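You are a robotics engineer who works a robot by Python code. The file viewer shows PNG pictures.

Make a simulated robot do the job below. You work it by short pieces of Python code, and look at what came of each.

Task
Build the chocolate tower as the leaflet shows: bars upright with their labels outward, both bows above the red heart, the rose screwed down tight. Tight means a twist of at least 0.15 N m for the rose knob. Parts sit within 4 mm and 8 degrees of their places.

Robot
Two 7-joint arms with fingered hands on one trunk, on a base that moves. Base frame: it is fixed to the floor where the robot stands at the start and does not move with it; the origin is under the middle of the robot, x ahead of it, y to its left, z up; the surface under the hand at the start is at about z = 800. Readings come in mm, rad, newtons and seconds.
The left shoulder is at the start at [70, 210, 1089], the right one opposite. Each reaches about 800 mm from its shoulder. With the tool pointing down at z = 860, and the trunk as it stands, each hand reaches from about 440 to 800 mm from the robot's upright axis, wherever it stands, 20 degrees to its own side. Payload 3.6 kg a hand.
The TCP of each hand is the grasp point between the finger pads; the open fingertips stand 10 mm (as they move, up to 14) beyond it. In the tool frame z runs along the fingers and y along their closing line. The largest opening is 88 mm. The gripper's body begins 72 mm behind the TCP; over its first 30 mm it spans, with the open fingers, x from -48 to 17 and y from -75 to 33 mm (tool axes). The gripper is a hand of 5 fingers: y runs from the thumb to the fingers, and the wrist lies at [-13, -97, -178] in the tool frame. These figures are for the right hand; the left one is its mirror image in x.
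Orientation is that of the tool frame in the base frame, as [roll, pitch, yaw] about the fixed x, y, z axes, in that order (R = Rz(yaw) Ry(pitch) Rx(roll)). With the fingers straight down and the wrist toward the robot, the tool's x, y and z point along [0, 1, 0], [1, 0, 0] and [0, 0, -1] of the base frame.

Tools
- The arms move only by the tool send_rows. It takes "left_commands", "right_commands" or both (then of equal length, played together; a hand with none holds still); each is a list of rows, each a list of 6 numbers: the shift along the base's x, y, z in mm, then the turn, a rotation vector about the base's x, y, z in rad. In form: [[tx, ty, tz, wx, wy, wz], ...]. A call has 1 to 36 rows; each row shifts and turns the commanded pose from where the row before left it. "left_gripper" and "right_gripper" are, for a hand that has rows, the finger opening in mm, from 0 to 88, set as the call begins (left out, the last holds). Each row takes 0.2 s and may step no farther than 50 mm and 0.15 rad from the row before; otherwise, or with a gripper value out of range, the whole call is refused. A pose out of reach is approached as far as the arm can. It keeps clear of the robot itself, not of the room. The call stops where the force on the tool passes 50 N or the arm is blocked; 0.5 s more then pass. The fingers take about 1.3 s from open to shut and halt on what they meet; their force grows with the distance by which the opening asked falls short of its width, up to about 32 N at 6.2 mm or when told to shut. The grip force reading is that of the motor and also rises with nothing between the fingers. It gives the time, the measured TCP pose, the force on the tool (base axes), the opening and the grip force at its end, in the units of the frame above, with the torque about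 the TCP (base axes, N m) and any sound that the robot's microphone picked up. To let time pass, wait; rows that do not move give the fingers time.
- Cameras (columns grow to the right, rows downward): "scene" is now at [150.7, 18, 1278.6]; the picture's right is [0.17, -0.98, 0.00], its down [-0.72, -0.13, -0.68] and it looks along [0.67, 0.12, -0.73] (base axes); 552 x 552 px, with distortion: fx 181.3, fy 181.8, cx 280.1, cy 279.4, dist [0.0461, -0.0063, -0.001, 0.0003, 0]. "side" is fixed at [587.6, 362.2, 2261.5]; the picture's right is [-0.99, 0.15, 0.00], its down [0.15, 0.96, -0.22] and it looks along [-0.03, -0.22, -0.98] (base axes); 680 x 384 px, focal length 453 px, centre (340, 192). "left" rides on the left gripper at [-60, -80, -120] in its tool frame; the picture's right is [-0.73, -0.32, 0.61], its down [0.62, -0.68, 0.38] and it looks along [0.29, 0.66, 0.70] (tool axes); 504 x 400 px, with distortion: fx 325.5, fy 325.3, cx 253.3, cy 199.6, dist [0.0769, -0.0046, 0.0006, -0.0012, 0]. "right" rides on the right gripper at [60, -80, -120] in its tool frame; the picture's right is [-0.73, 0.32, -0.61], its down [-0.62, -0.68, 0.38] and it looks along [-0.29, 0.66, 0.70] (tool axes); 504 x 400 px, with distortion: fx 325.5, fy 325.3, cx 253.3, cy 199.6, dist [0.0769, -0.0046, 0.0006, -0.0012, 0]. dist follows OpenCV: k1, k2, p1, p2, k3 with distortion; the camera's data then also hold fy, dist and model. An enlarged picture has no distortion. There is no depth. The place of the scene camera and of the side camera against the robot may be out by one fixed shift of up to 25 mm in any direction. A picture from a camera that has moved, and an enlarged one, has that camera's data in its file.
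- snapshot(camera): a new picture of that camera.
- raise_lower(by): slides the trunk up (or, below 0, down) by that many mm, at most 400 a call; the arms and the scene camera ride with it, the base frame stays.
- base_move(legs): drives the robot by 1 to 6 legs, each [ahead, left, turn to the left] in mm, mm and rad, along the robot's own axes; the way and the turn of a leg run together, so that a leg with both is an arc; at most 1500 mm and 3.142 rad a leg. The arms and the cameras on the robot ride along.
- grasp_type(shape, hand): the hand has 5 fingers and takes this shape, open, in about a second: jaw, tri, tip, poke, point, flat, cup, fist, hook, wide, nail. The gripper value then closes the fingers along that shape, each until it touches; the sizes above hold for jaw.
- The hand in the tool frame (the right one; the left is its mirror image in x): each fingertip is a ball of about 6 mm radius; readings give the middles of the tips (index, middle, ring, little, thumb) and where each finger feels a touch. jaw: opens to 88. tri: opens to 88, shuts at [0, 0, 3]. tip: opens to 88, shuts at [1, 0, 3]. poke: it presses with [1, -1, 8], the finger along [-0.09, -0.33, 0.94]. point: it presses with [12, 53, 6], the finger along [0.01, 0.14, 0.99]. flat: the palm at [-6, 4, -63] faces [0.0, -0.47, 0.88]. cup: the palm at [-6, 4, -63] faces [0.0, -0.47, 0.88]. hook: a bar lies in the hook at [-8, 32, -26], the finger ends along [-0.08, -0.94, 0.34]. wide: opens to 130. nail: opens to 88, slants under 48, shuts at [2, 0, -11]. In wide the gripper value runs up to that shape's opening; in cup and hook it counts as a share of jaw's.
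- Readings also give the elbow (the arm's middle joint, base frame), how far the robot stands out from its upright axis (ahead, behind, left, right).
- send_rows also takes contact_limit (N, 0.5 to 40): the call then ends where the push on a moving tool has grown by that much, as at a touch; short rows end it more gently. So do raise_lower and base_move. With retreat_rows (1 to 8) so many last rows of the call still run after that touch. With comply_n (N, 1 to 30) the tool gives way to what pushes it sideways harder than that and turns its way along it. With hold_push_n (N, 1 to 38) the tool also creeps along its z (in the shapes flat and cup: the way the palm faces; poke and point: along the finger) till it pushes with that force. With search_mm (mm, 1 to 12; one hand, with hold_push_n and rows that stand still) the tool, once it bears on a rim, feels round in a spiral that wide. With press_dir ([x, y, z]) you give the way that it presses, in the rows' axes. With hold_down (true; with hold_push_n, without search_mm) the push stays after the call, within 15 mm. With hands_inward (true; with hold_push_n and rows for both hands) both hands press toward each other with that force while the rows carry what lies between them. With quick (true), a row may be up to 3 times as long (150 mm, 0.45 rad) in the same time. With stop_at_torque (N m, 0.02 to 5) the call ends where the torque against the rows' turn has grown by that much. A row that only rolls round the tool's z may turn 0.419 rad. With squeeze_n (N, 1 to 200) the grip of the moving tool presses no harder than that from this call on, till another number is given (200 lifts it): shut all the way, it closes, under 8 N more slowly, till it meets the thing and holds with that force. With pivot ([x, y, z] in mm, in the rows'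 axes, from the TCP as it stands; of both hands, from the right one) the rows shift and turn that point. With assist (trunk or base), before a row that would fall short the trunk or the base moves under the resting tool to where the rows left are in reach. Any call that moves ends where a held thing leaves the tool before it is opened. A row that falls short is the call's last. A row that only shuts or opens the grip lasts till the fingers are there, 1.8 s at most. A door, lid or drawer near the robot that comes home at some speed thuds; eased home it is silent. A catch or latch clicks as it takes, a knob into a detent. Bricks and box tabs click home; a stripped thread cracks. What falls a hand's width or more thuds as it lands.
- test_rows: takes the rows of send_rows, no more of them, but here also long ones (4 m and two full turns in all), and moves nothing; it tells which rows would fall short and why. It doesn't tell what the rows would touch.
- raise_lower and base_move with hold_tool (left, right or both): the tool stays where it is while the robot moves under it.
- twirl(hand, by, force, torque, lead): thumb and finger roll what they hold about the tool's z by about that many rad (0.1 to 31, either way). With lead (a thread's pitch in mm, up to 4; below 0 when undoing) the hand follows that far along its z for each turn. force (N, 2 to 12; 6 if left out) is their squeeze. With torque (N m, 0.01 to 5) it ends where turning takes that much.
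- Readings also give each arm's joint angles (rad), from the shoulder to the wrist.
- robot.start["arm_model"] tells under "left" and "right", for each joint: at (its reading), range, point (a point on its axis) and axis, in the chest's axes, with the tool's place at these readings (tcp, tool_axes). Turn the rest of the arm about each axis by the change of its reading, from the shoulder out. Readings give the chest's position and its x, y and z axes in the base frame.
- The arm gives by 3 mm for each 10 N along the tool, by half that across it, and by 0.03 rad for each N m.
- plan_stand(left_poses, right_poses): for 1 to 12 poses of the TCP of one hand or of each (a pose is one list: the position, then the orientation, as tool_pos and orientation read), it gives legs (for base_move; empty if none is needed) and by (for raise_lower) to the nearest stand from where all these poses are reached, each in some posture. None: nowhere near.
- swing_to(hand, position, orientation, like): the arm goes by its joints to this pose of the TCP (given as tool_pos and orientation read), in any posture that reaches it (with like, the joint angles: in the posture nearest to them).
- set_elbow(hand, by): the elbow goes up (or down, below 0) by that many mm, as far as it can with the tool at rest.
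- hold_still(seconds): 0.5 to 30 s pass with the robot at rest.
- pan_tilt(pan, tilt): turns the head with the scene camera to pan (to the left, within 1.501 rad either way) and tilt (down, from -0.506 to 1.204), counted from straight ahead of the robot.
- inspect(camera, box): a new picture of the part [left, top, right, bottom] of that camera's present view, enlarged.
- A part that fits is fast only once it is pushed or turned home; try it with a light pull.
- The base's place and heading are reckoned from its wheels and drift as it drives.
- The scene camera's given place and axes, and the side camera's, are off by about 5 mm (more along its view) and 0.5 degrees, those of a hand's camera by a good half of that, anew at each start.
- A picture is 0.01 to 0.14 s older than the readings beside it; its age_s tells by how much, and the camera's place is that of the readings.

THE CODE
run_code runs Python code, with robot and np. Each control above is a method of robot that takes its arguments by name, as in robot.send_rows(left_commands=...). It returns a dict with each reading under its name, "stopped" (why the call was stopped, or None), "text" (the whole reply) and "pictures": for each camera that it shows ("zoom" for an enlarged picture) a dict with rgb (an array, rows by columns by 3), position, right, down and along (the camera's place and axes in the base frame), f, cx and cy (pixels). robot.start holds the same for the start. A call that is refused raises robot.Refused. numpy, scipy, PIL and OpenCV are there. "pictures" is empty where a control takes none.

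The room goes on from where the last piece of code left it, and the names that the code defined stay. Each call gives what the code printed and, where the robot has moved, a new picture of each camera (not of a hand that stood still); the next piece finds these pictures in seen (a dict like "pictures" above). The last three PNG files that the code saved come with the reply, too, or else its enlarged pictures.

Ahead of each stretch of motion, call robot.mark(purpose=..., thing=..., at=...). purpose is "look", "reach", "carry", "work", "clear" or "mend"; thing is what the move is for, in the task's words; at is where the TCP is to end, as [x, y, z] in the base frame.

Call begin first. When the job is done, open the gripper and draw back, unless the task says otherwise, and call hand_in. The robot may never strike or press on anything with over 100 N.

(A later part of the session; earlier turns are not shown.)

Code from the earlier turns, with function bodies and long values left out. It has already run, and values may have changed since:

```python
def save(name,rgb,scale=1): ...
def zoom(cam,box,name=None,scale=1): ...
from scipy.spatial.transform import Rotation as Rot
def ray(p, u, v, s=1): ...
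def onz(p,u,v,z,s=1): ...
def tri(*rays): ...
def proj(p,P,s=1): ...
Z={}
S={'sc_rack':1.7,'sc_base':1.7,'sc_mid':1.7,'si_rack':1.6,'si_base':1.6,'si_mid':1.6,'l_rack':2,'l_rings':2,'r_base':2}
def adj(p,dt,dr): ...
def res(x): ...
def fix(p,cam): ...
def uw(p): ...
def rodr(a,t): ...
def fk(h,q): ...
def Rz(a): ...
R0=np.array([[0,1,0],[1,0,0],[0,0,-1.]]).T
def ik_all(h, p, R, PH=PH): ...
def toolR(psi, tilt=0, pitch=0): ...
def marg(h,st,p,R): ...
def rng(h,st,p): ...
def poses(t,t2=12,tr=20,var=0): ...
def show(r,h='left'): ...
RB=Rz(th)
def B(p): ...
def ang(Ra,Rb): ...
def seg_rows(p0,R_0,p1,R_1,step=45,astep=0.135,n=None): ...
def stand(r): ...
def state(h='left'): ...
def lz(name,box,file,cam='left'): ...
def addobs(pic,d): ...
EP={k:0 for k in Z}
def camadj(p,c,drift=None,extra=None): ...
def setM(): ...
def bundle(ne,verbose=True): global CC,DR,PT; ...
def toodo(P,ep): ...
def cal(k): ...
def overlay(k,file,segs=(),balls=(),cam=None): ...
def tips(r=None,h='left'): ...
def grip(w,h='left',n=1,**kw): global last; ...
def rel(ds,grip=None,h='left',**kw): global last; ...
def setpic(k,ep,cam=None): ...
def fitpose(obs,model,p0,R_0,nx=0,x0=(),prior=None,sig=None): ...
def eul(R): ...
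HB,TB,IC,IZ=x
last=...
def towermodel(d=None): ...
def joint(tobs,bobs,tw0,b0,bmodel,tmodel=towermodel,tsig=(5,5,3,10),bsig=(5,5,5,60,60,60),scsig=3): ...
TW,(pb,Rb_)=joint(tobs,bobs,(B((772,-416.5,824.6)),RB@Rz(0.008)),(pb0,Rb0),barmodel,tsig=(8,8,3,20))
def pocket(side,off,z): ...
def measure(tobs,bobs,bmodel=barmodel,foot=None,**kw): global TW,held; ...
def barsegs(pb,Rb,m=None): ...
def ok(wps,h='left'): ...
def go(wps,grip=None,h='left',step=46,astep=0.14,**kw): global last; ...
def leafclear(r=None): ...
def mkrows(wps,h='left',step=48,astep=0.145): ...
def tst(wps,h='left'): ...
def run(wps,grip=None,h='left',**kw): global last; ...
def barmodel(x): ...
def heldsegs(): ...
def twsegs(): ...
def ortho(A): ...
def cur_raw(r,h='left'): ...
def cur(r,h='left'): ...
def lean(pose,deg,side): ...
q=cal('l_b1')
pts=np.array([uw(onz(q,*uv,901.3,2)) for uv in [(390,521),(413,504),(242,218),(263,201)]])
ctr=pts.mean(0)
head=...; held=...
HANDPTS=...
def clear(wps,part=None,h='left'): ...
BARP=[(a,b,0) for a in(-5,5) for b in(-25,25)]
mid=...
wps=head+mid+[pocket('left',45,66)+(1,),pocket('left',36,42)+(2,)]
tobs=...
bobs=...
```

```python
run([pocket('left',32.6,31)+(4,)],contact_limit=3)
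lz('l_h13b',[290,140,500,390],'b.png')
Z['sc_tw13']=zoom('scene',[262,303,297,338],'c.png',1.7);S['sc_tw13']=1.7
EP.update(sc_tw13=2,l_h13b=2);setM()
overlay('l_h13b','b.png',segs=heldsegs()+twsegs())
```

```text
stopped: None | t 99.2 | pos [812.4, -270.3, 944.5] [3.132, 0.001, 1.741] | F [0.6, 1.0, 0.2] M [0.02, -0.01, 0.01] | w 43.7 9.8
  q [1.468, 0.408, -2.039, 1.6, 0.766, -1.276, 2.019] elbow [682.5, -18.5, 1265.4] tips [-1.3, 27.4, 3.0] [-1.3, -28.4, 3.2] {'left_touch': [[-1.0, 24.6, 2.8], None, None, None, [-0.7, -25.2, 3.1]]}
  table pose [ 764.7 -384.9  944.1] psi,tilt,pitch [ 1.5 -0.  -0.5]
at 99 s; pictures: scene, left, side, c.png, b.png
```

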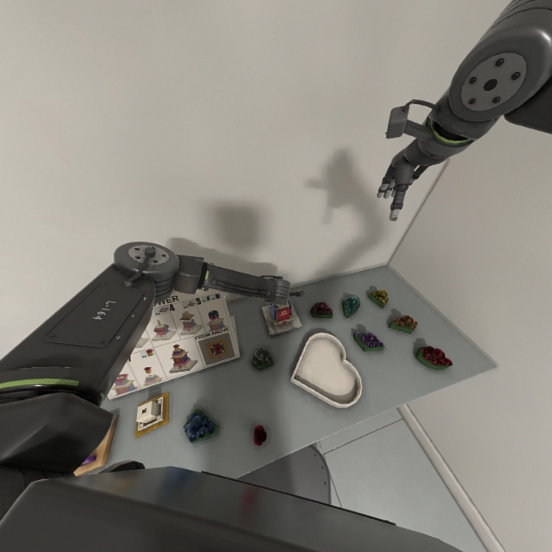

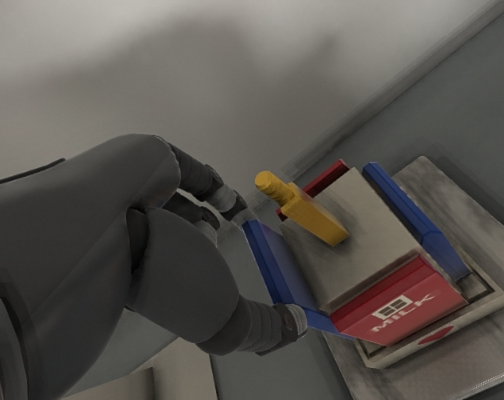

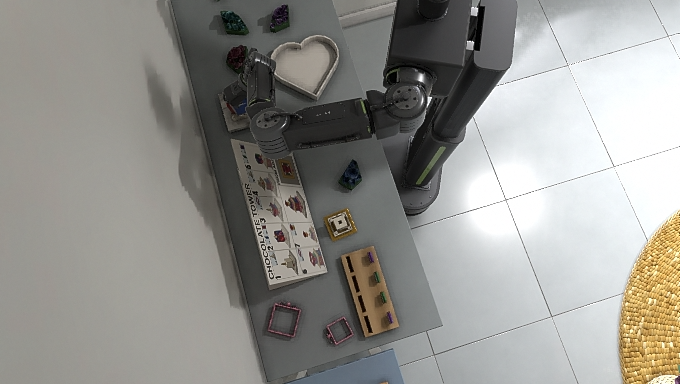

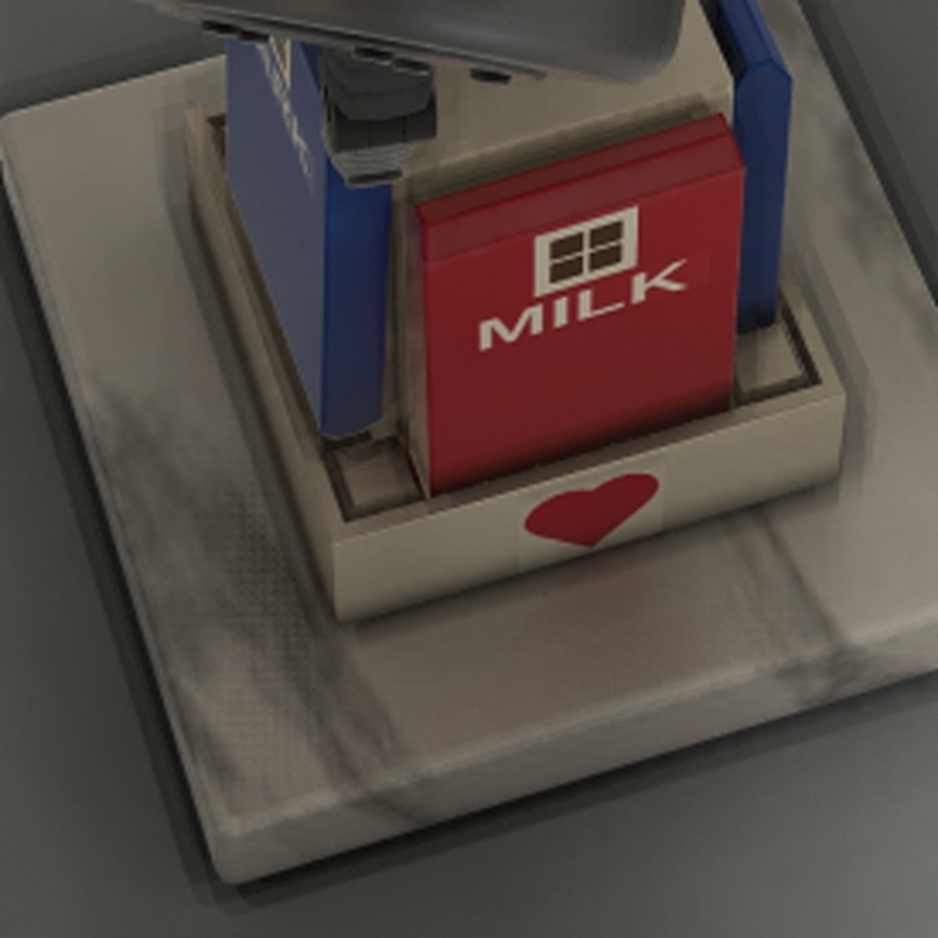

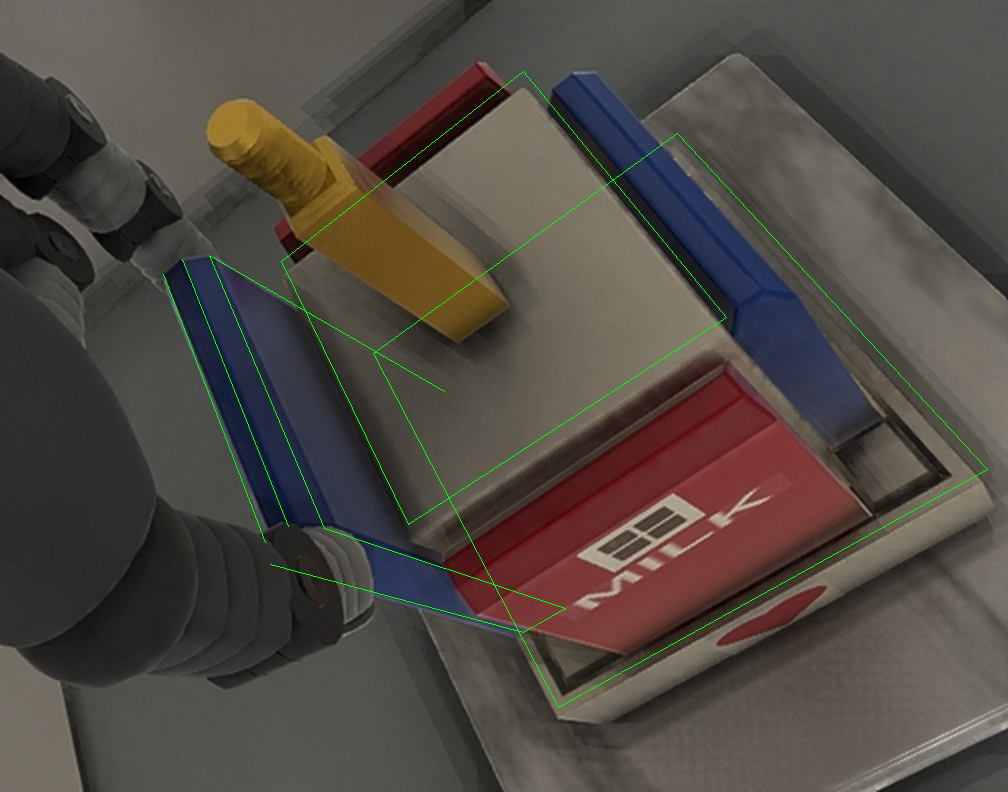

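```python
tobs={'l_h13b':dict(core_BR=(520,87),core_FR=(729,338),core_BL=(286,272),core_FL=(411,545),tray_FL=(557,718),tray_FR=(984,480),trayb_FR=(991,514)),
      'sc_tw13':dict(tray_FL=(334,540),tray_FR=(846,392),trayb_FL=(340,622),trayb_FR=(838,481),core_FR=(733,88),tray_BL=(185,104))}
bobs={'l_h13b':dict(rgL=(164,276),bkL=(184,260),botR=(520,633)),
      'sc_tw13':dict(botR=(323,439),botRb=(382,423))}
measure(tobs,bobs,bmodel=barmodel,tsig=(3,3,2,6),bsig=(1,1,1,10,20,10))
overlay('l_h13b','b.png',segs=heldsegs()+twsegs())
```

```text
l_h13b {'core_BR': [0.7, 0.1], 'core_FR': [-0.6, -0.2], 'core_BL': [-0.5, 0.4], 'core_FL': [-0.2, -0.8], 'tray_FL': [0.1, -0.0], 'tray_FR': [0.1, 0.8], 'trayb_FR': [1.7, -0.5]}
  sc_tw13 {'tray_FL': [-0.1, 0.1], 'tray_FR': [-0.1, 0.3], 'trayb_FL': [-0.3, 0.3], 'trayb_FR': [-0.1, -0.4], 'core_FR': [-0.1, -1.0], 'tray_BL': [0.6, 0.7]}
  l_h13b {'rgL': [0.2, -0.1], 'bkL': [-0.1, 0.2], 'botR': [-0.2, 0.2]}
  sc_tw13 {'botR': [0.1, -0.1], 'botRb': [0.1, -0.1]}
tower [ 767.9 -417.2  824.9] [0.39, 0.0, 0.0] | part [ 765.  -379.6  946.3] [-89.75, 0.79, 0.09] | scene shift [ 0.1  2.  -1.9]
foot in tool [ 1.9 -0.2 88.1] foot in tower [-2.5 34.1 31.1] top in tower [ -2.6  32.9 121.4]
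at 99 s; pictures: b.png
```

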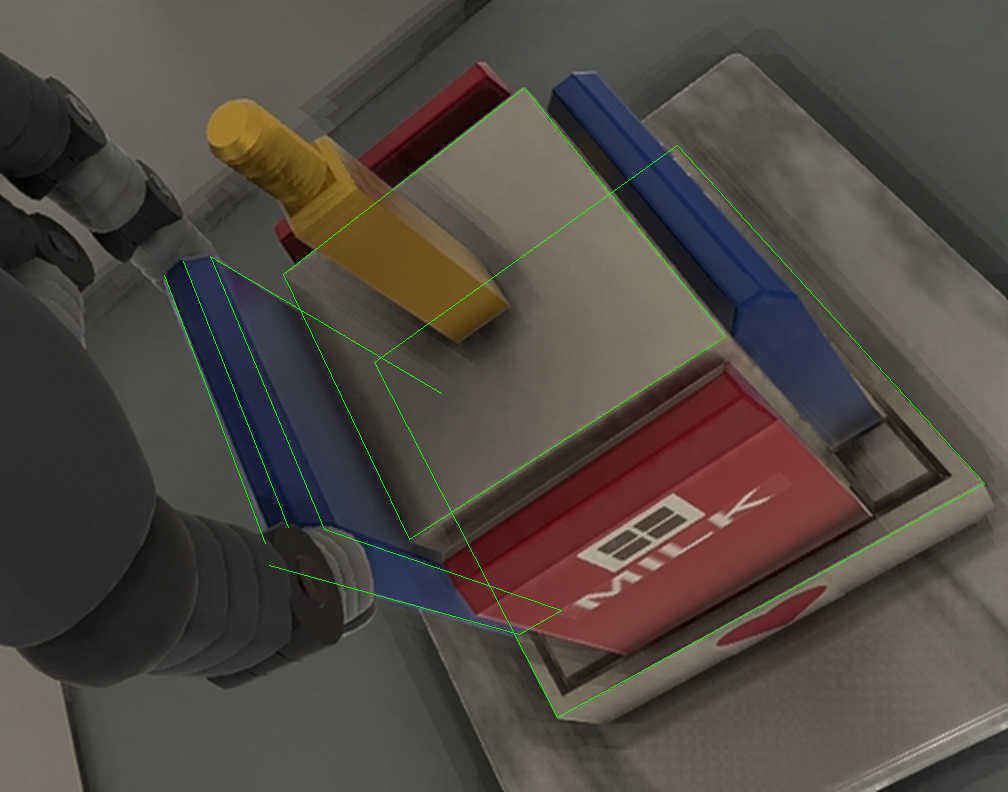

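```python
run([pocket('left',32.2,28)+(3,)],contact_limit=3)
lz('l_h14b',[290,140,500,390],'b.png')
Z['sc_tw14']=zoom('scene',[262,303,297,338],'c.png',1.7);S['sc_tw14']=1.7
EP.update(sc_tw14=2,l_h14b=2);setM()
```

```text
stopped: None | t 100.2 | pos [815.8, -271.7, 941.8] [3.132, 0.018, 1.751] | F [-0.5, 0.4, 0.4] M [0.04, -0.01, -0.01] | w 43.6 9.6
  q [1.457, 0.412, -2.033, 1.59, 0.756, -1.262, 2.028] elbow [682.8, -20.2, 1261.9] tips [-1.3, 27.4, 3.0] [0.0, -28.8, 3.1] {'left_touch': [[0.1, 25.3, 2.7], None, None, None, [-0.5, -25.4, 3.1]]}
  table pose [ 767.1 -387.4  940.9] psi,tilt,pitch [ 1.8 -1.1 -0.6]
at 100 s; pictures: scene, side, b.png, c.png
```

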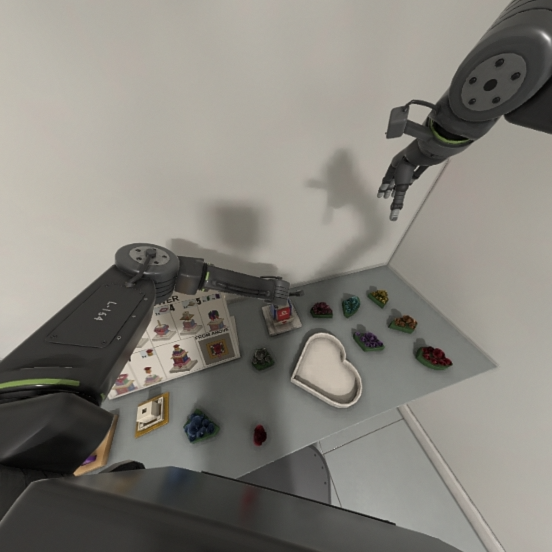

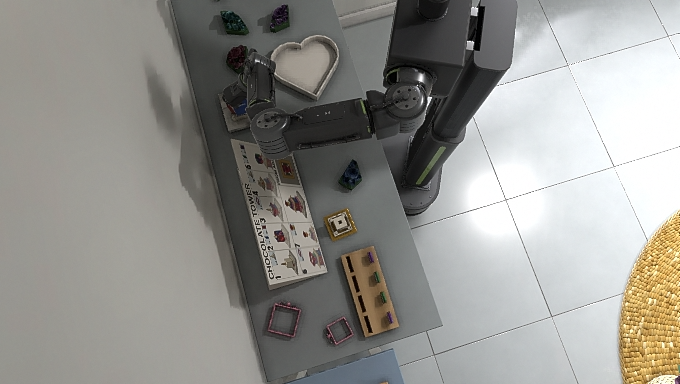

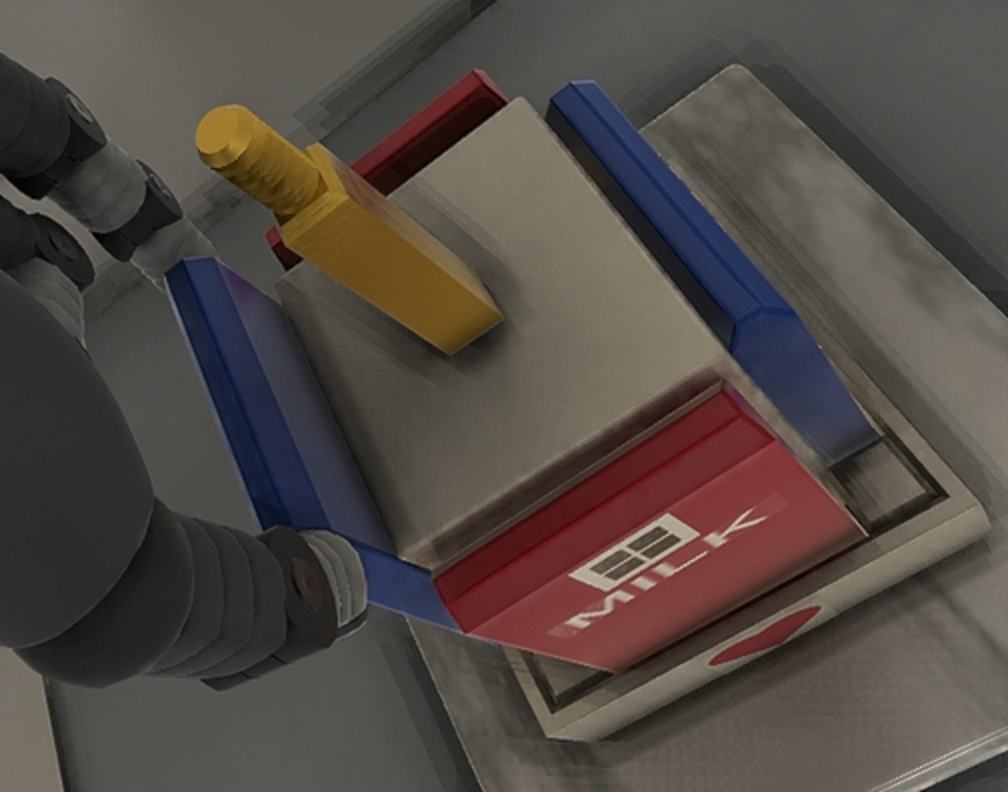

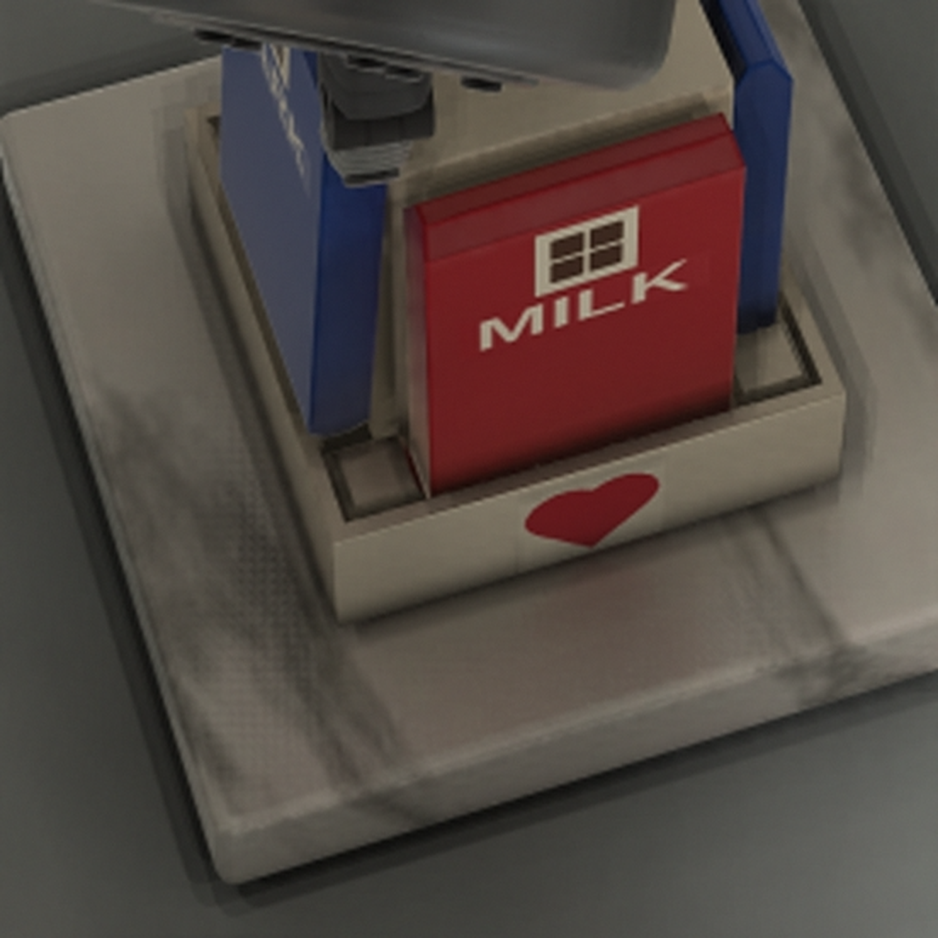

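```python
tobs={'l_h14b':dict(core_BR=(518,97),core_FR=(727,353),core_BL=(276,283),core_FL=(399,560),tray_FL=(548,738),tray_FR=(980,503)),
      'sc_tw14':dict(tray_FL=(334,540),tray_FR=(846,392),trayb_FL=(340,622),trayb_FR=(838,481),core_FR=(733,88),tray_BL=(185,104))}
bobs={'l_h14b':dict(rgL=(165,276),bkL=(185,260)),
      'sc_tw14':dict(botR=(309,435),botRb=(369,420))}
measure(tobs,bobs,bmodel=barmodel,tsig=(3,3,2,6),bsig=(1,1,1,10,40,10))
overlay('l_h14b','b.png',segs=heldsegs()+twsegs())
```

```text
l_h14b {'core_BR': [0.7, -0.1], 'core_FR': [-0.2, 0.1], 'core_BL': [-0.3, -0.0], 'core_FL': [0.1, -0.5], 'tray_FL': [-0.4, -0.1], 'tray_FR': [0.4, 0.5]}
  sc_tw14 {'tray_FL': [0.0, 0.2], 'tray_FR': [-0.1, 0.1], 'trayb_FL': [-0.2, 0.3], 'trayb_FR': [-0.1, -0.6], 'core_FR': [-0.1, -1.1], 'tray_BL': [0.4, 0.8]}
  l_h14b {'rgL': [0.0, -0.1], 'bkL': [-0.2, 0.2]}
  sc_tw14 {'botR': [0.2, 0.0], 'botRb': [0.0, -0.0]}
tower [ 767.9 -418.9  824.8] [0.54, 0.0, 0.0] | part [ 767.9 -381.6  942.5] [-89.87, 1.7, 0.4] | scene shift [ 0.3  0.2 -1.9]
foot in tool [ 5.4  0.7 88.7] foot in tower [ 1.  35.3 27.3] top in tower [  0.4  32.6 117.5]
at 100 s; pictures: b.png
```

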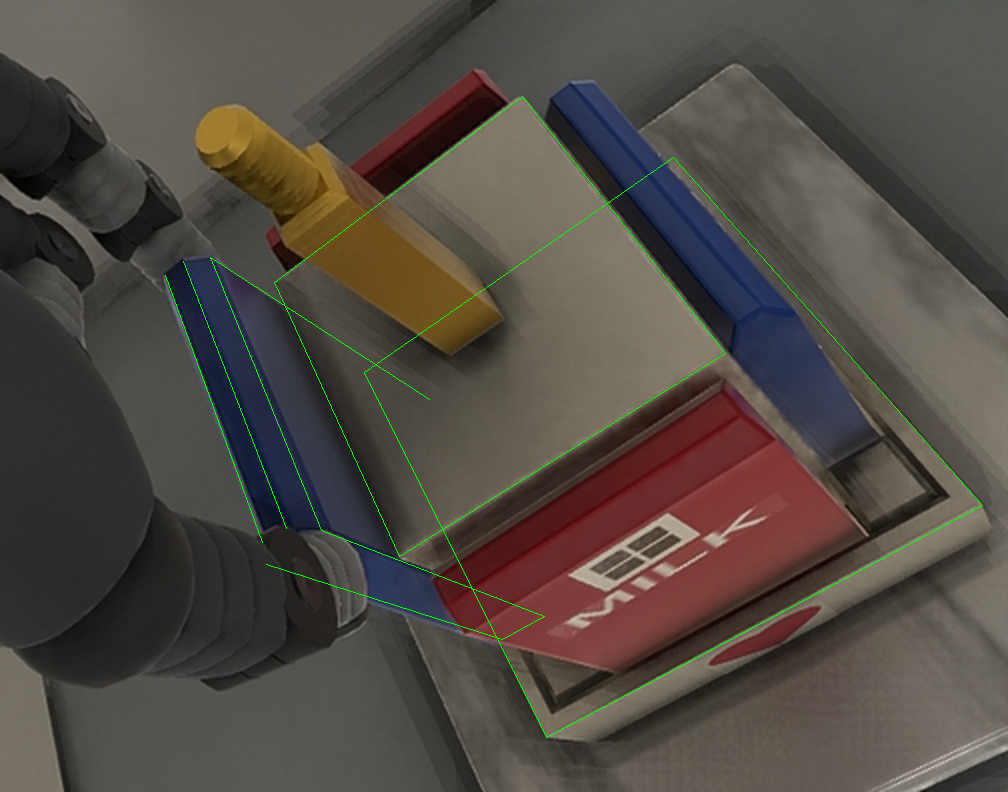

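```python
last=robot.hold_still(seconds=1.0);show(last);print(last.get('left_mean force'))
lz('l_h15b',[290,140,500,390],'b.png')
Z['sc_tw15']=zoom('scene',[262,303,297,338],'c.png',1.7);S['sc_tw15']=1.7
EP.update(sc_tw15=2,l_h15b=2);setM()
```

```text
stopped: None | t 101.2 | pos [815.7, -271.8, 941.8] [3.134, 0.019, 1.748] | F [0.8, 0.3, -0.7] M [0.01, 0.01, 0.01] | w 43.6 9.9
  q [1.457, 0.412, -2.033, 1.59, 0.756, -1.26, 2.028] elbow [682.8, -20.2, 1261.9] tips [-1.3, 27.4, 3.0] [0.0, -28.8, 3.1] {'left_touch': [[-0.2, 25.2, 3.3], None, None, None, [-1.2, -24.3, 2.1]]}
[0.05, 0.41, -0.35]
at 101 s; pictures: scene, side, b.png, c.png
```

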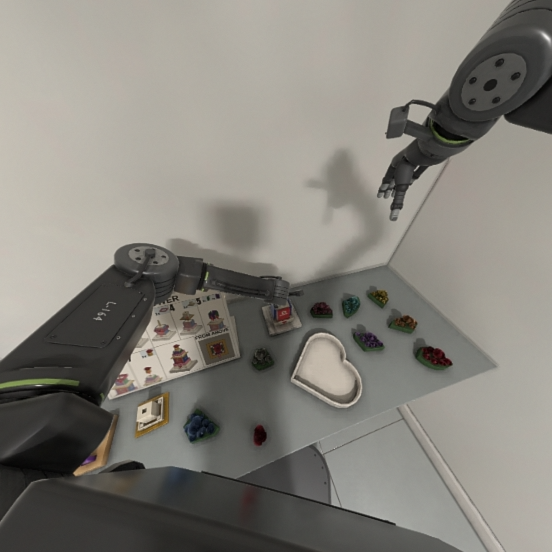

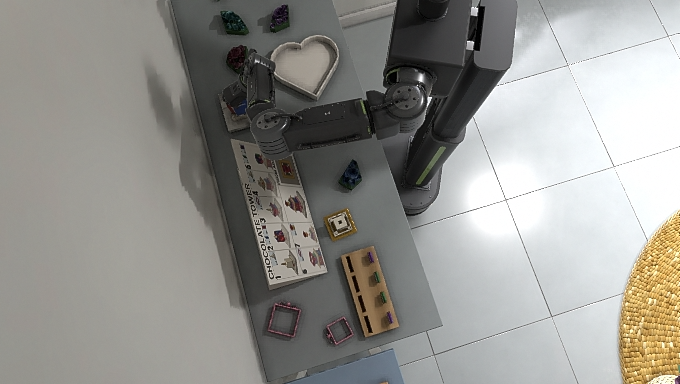

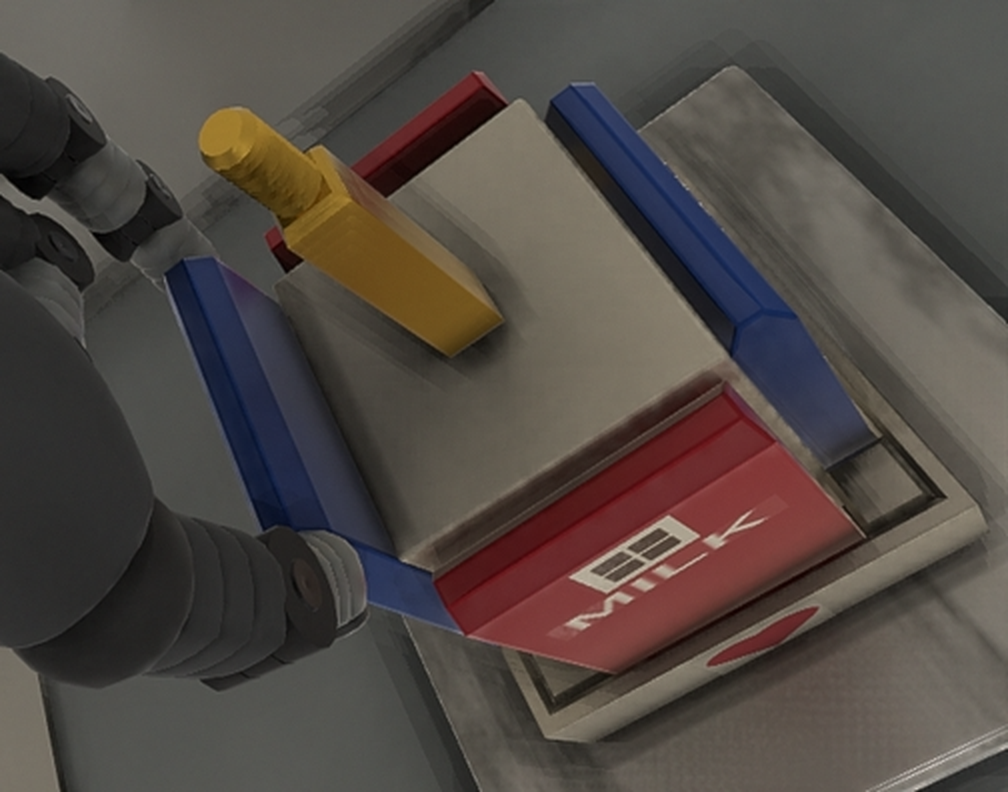

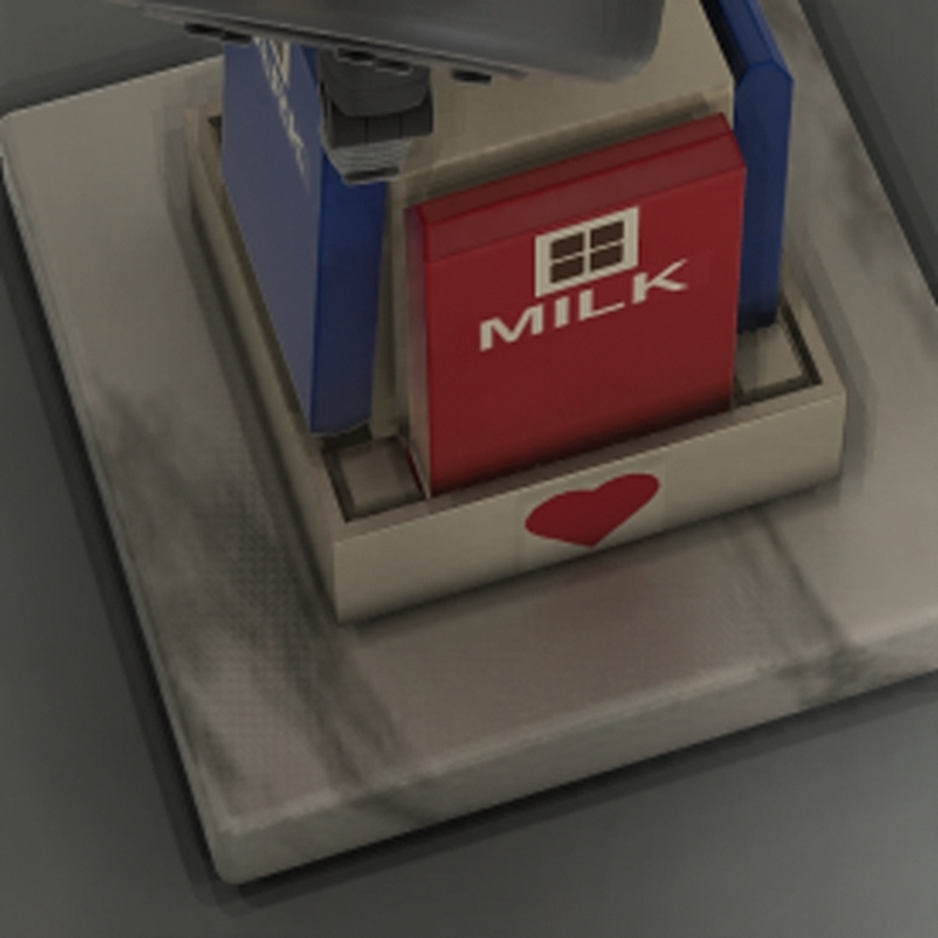

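```python
a_=-np.radians(3.0)/5
rel([(-0.1,0.32,0,a_,0,0)]*5,contact_limit=3)
Z['sc_tw15']=zoom('scene',[262,303,297,338],'c.png',1.7)
```

```text
stopped: None | t 102.6 | pos [815.0, -270.0, 941.6] [3.133, 0.07, 1.748] | F [0.3, -0.4, -1.3] M [0.04, -0.04, -0.01] | w 43.6 10.0
  q [1.45, 0.445, -2.028, 1.623, 0.712, -1.232, 2.065] elbow [681.4, -10.0, 1261.4] tips [-0.1, 27.7, 2.5] [0.0, -28.8, 3.1] {'left_touch': [[-0.2, 25.7, 2.9], None, None, None, [-0.1, -25.8, 2.3]]}
  table pose [ 767.8 -385.   940.1] psi,tilt,pitch [ 1.7 -3.9 -0.6]
at 103 s; pictures: scene, side, c.png
```

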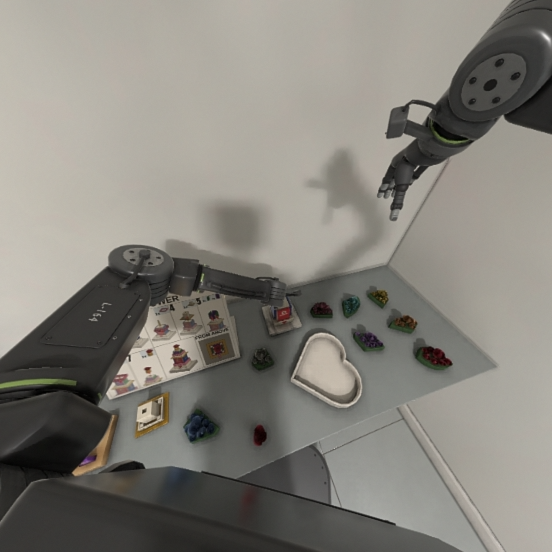

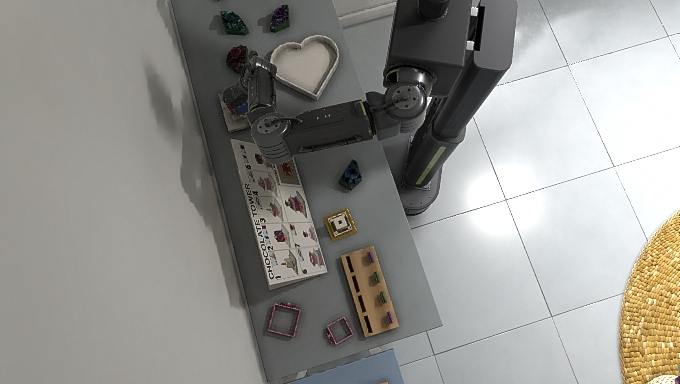

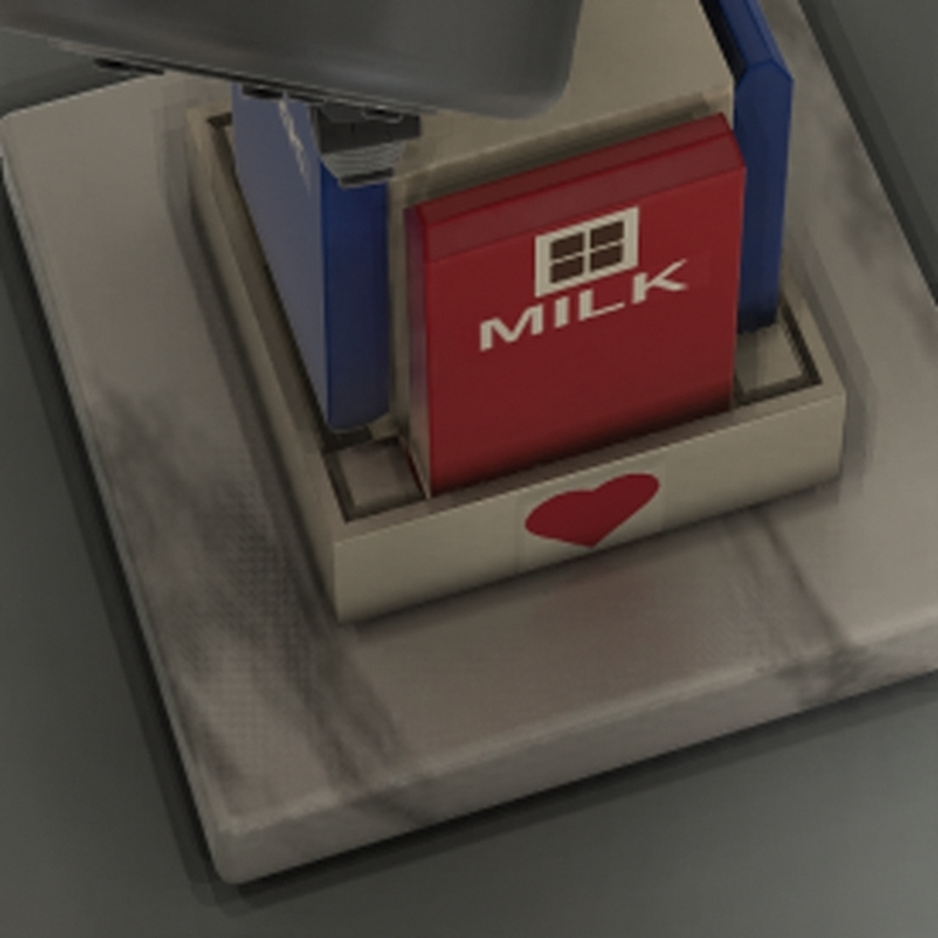

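```python
rel([(-0.1,0.15,-3)]*3+[(0,0,-5)]*3+[(0,0,-2)]*3,contact_limit=3)
p,R=cur(last);print('foot in tower',TW[1].T@(p+R@held[0]-TW[0]))
lz('l_h16',[260,130,500,390],'a.png')
```

```text
stopped: stopped in row 9 (left hand): the force on the tool changed by as much as was asked; the commanded pose now lies on the row's line, as far along as the tool got | t 105.1 | pos [816.1, -270.1, 913.3] [3.133, 0.07, 1.748] | F [1.6, 0.7, 0.6] M [0.02, -0.01, -0.02] | w 43.5 10.1
  q [1.412, 0.417, -2.058, 1.567, 0.684, -1.19, 2.093] elbow [680.7, -15.5, 1246.5] tips [-0.1, 27.7, 2.5] [0.0, -28.8, 3.1] {'left_touch': [[-0.1, 25.6, 2.7], None, None, None, [-0.3, -25.1, 3.3]]}
  table pose [ 767.2 -387.1  914.5] psi,tilt,pitch [ 1.6 -4.  -0.5]
foot in tower [ 1.2 31.1  0.8]
at 105 s; pictures: scene, left, side, a.png
```

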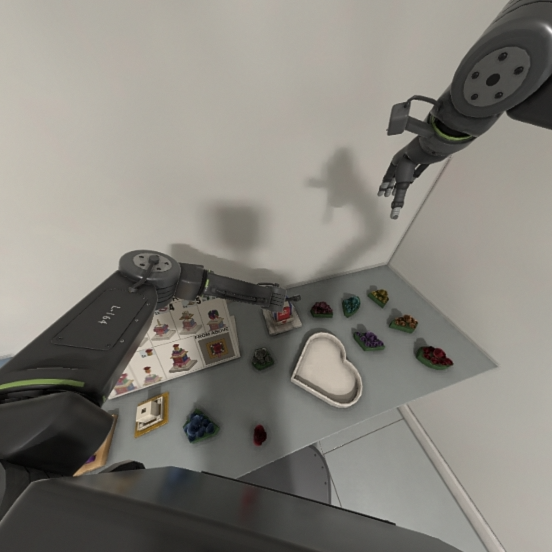

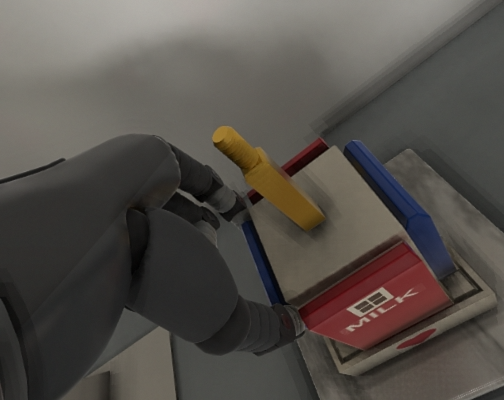

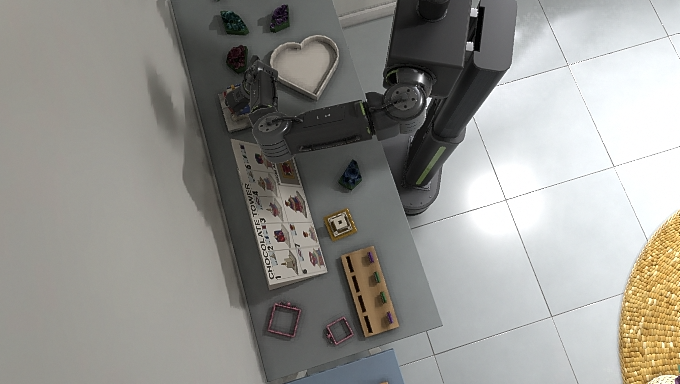

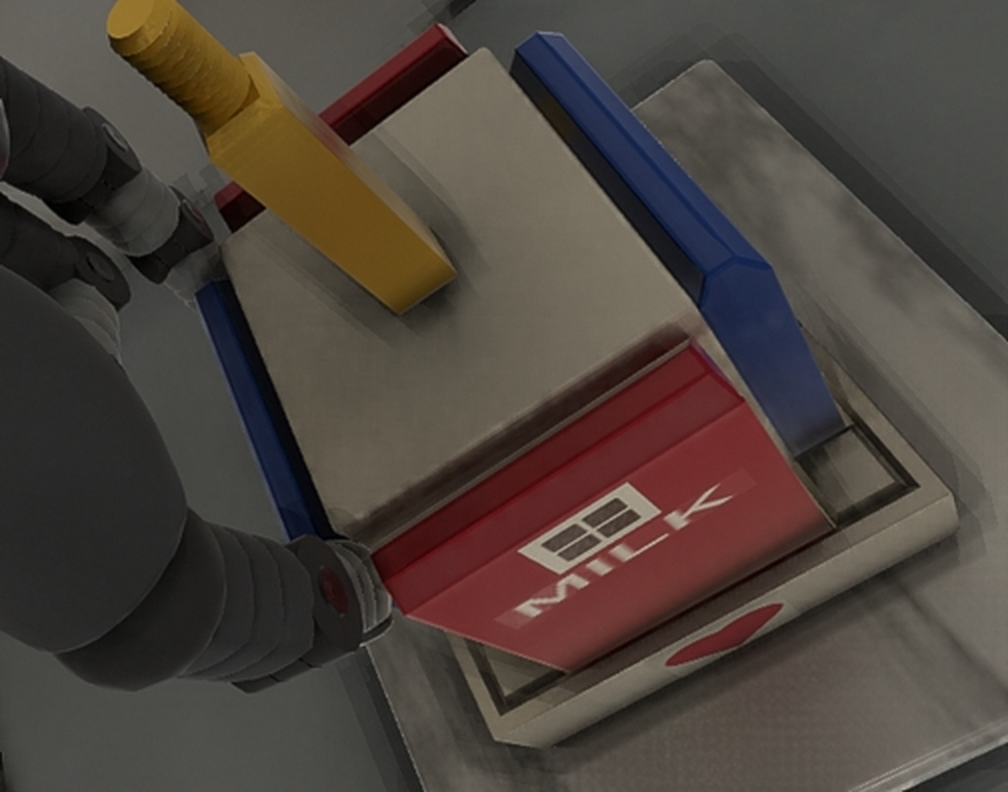

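```python
robot.mark(purpose='clear',thing='blue bar (left side)',at=B((767,-385,945)).tolist())
grip(55)
def ringgrip(c,psi_ring,z,off=26,t=31,skew=-3):
    xd=np.array([-np.sin(np.radians(psi_ring)),np.cos(np.radians(psi_ring))])
    return (c[0]-off*xd[0],c[1]-off*xd[1],z),toolR(psi_ring+skew,t)
hov=ringgrip((821.5,298.5),-29.5,880)
wps=[((767,-386,942),None,2),((740,-350,975),toolR(-5,-4)),((675,-215,985),toolR(-25,-6)),((665,0,985),toolR(-35,-2)),((665,180,975),toolR(-33,14)),((720,285,945),toolR(-32.5,26)),((795,282,905),hov[1]),hov+(2,)]
if clear(wps)>15 and tst(wps):
    robot.mark(purpose='reach',thing='big bow ring',at=B(ringgrip((821.5,298.5),-29.5,816)[0]).tolist())
    run(wps,grip=85)
    if last['stopped'] is None:
        last=robot.grasp_type(shape='wide',hand='left');show(last);print(last['left_fingertips']);state()
        lz('l_r1',[240,130,504,400],'a.png');EP['l_r1']=2;setM()
        Z['si_r1']=zoom('side',[255,255,385,350],'b.png',1.6)
        Z['sc_tw17']=zoom('scene',[255,283,315,343],'c.png',1.7);S['sc_tw17']=1.7
```

```text
stopped: None | t 106.5 | pos [816.0, -270.3, 913.1] [3.133, 0.07, 1.748] | F [0.5, -0.3, 0.7] M [-0.05, 0.0, -0.01] | w 56.0 0.0
  q [1.412, 0.417, -2.058, 1.566, 0.684, -1.19, 2.093] elbow [680.7, -15.5, 1246.5] tips [-0.4, 33.9, 3.0] [-0.8, -35.7, 3.2] {}
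  table pose [ 767.  -387.4  914.3] psi,tilt,pitch [ 1.6 -4.  -0.5]
leaflet clearance (14.8, array([689., 227., 962.]), 8)
at 107 s; pictures: scene, left, side
```

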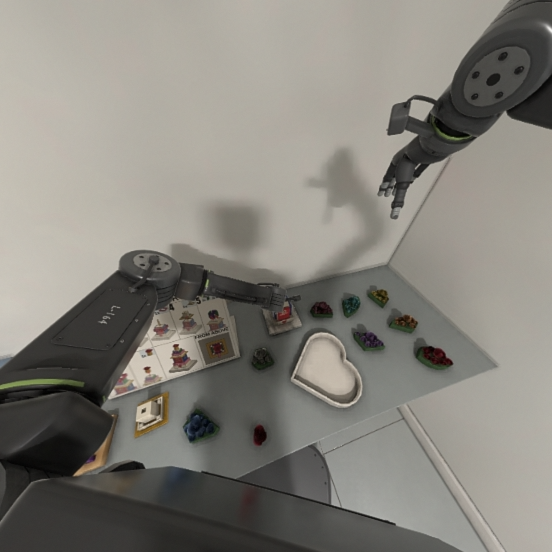

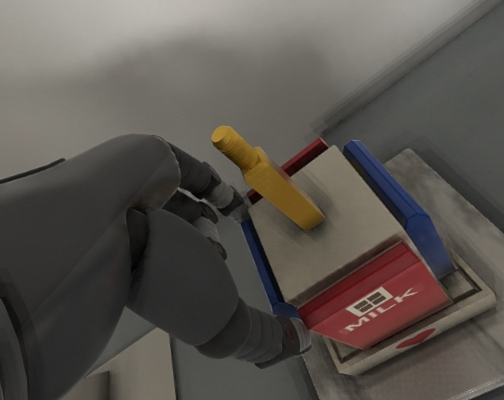

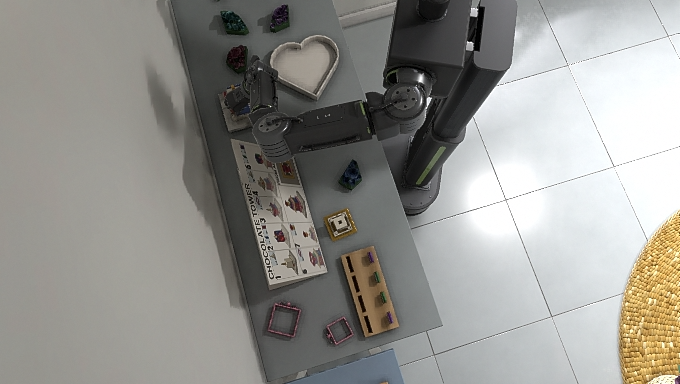

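```python
wps=[((767,-386,942),None,2),((740,-350,975),toolR(-5,-4)),((672,-215,985),toolR(-25,-6)),((662,0,985),toolR(-35,-2)),((660,200,975),toolR(-33,14)),((700,280,955),toolR(-32.5,24)),((790,285,910),hov[1]),hov+(2,)]
if clear(wps)>20 and tst(wps):
    robot.mark(purpose='reach',thing='big bow ring',at=B(ringgrip((821.5,298.5),-29.5,816)[0]).tolist())
    run(wps)
    if last['stopped'] is None:
        last=robot.grasp_type(shape='wide',hand='left');show(last);print(last['left_fingertips']);state()
        lz('l_r1',[240,130,504,400],'a.png');EP['l_r1']=2;setM()
        Z['si_r1']=zoom('side',[255,255,385,350],'b.png',1.6)
        Z['sc_tw17']=zoom('scene',[255,283,315,343],'c.png',1.7);S['sc_tw17']=1.7
```

```text
leaflet clearance (16.8, array([ 697., -264.,  981.]), 5)
at 107 s; pictures: none, as the robot has not moved
```

```python
wps=[((767,-386,942),None,2),((735,-358,975),toolR(-5,-4)),((675,-260,985),toolR(-22,-6)),((660,0,985),toolR(-35,-2)),((658,200,975),toolR(-33,14)),((700,282,955),toolR(-32.5,24)),((790,285,910),hov[1]),hov+(2,)]
if clear(wps)>20 and tst(wps):
    robot.mark(purpose='reach',thing='big bow ring',at=B(ringgrip((821.5,298.5),-29.5,816)[0]).tolist())
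    run(wps)
    if last['stopped'] is None:
        last=robot.grasp_type(shape='wide',hand='left');show(last);print(last['left_fingertips']);state()
        lz('l_r1',[240,130,504,400],'a.png');EP['l_r1']=2;setM()
        Z['si_r1']=zoom('side',[255,255,385,350],'b.png',1.6)
        Z['sc_tw17']=zoom('scene',[255,283,315,343],'c.png',1.7);S['sc_tw17']=1.7
```

```text
leaflet clearance (22.6, array([751., 284., 929.]), 3)
25 every row is in reach
stopped: None | t 112.8 | pos [760.5, 393.3, 879.3] [-3.139, -0.544, 1.149] | F [-1.0, 0.1, -0.3] M [0.0, -0.02, 0.0] | w 56.0 0.0
  q [1.119, 1.555, -2.26, 1.182, 1.593, 0.295, -0.323] elbow [489.6, 263.9, 1274.7] tips [-0.4, 33.9, 3.0] [-0.8, -35.7, 3.2] {}
  table pose [810.5 276.8 879. ] psi,tilt,pitch [-32.6  31.    0. ]
stopped: None | t 113.7 | pos [760.4, 393.2, 879.4] [-3.139, -0.544, 1.149] | F [0.0, 0.0, -0.7] M [-0.02, 0.03, -0.01] | w 127.6 0.0
  q [1.119, 1.555, -2.26, 1.183, 1.593, 0.295, -0.321] elbow [492.1, 264.8, 1273.9] tips [-5.2, 70.3, -11.7] [0.1, -70.0, -11.6] {}
[[-5.2, 70.3, -11.7], [9.0, 67.4, -9.2], [24.8, 62.6, -8.8], [39.8, 56.7, -23.0], [0.1, -70.0, -11.6]]
  table pose [810.4 276.8 879.1] psi,tilt,pitch [-32.6  31.    0. ]
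at 114 s; pictures: scene, left, side, a.png, b.png, c.png
```

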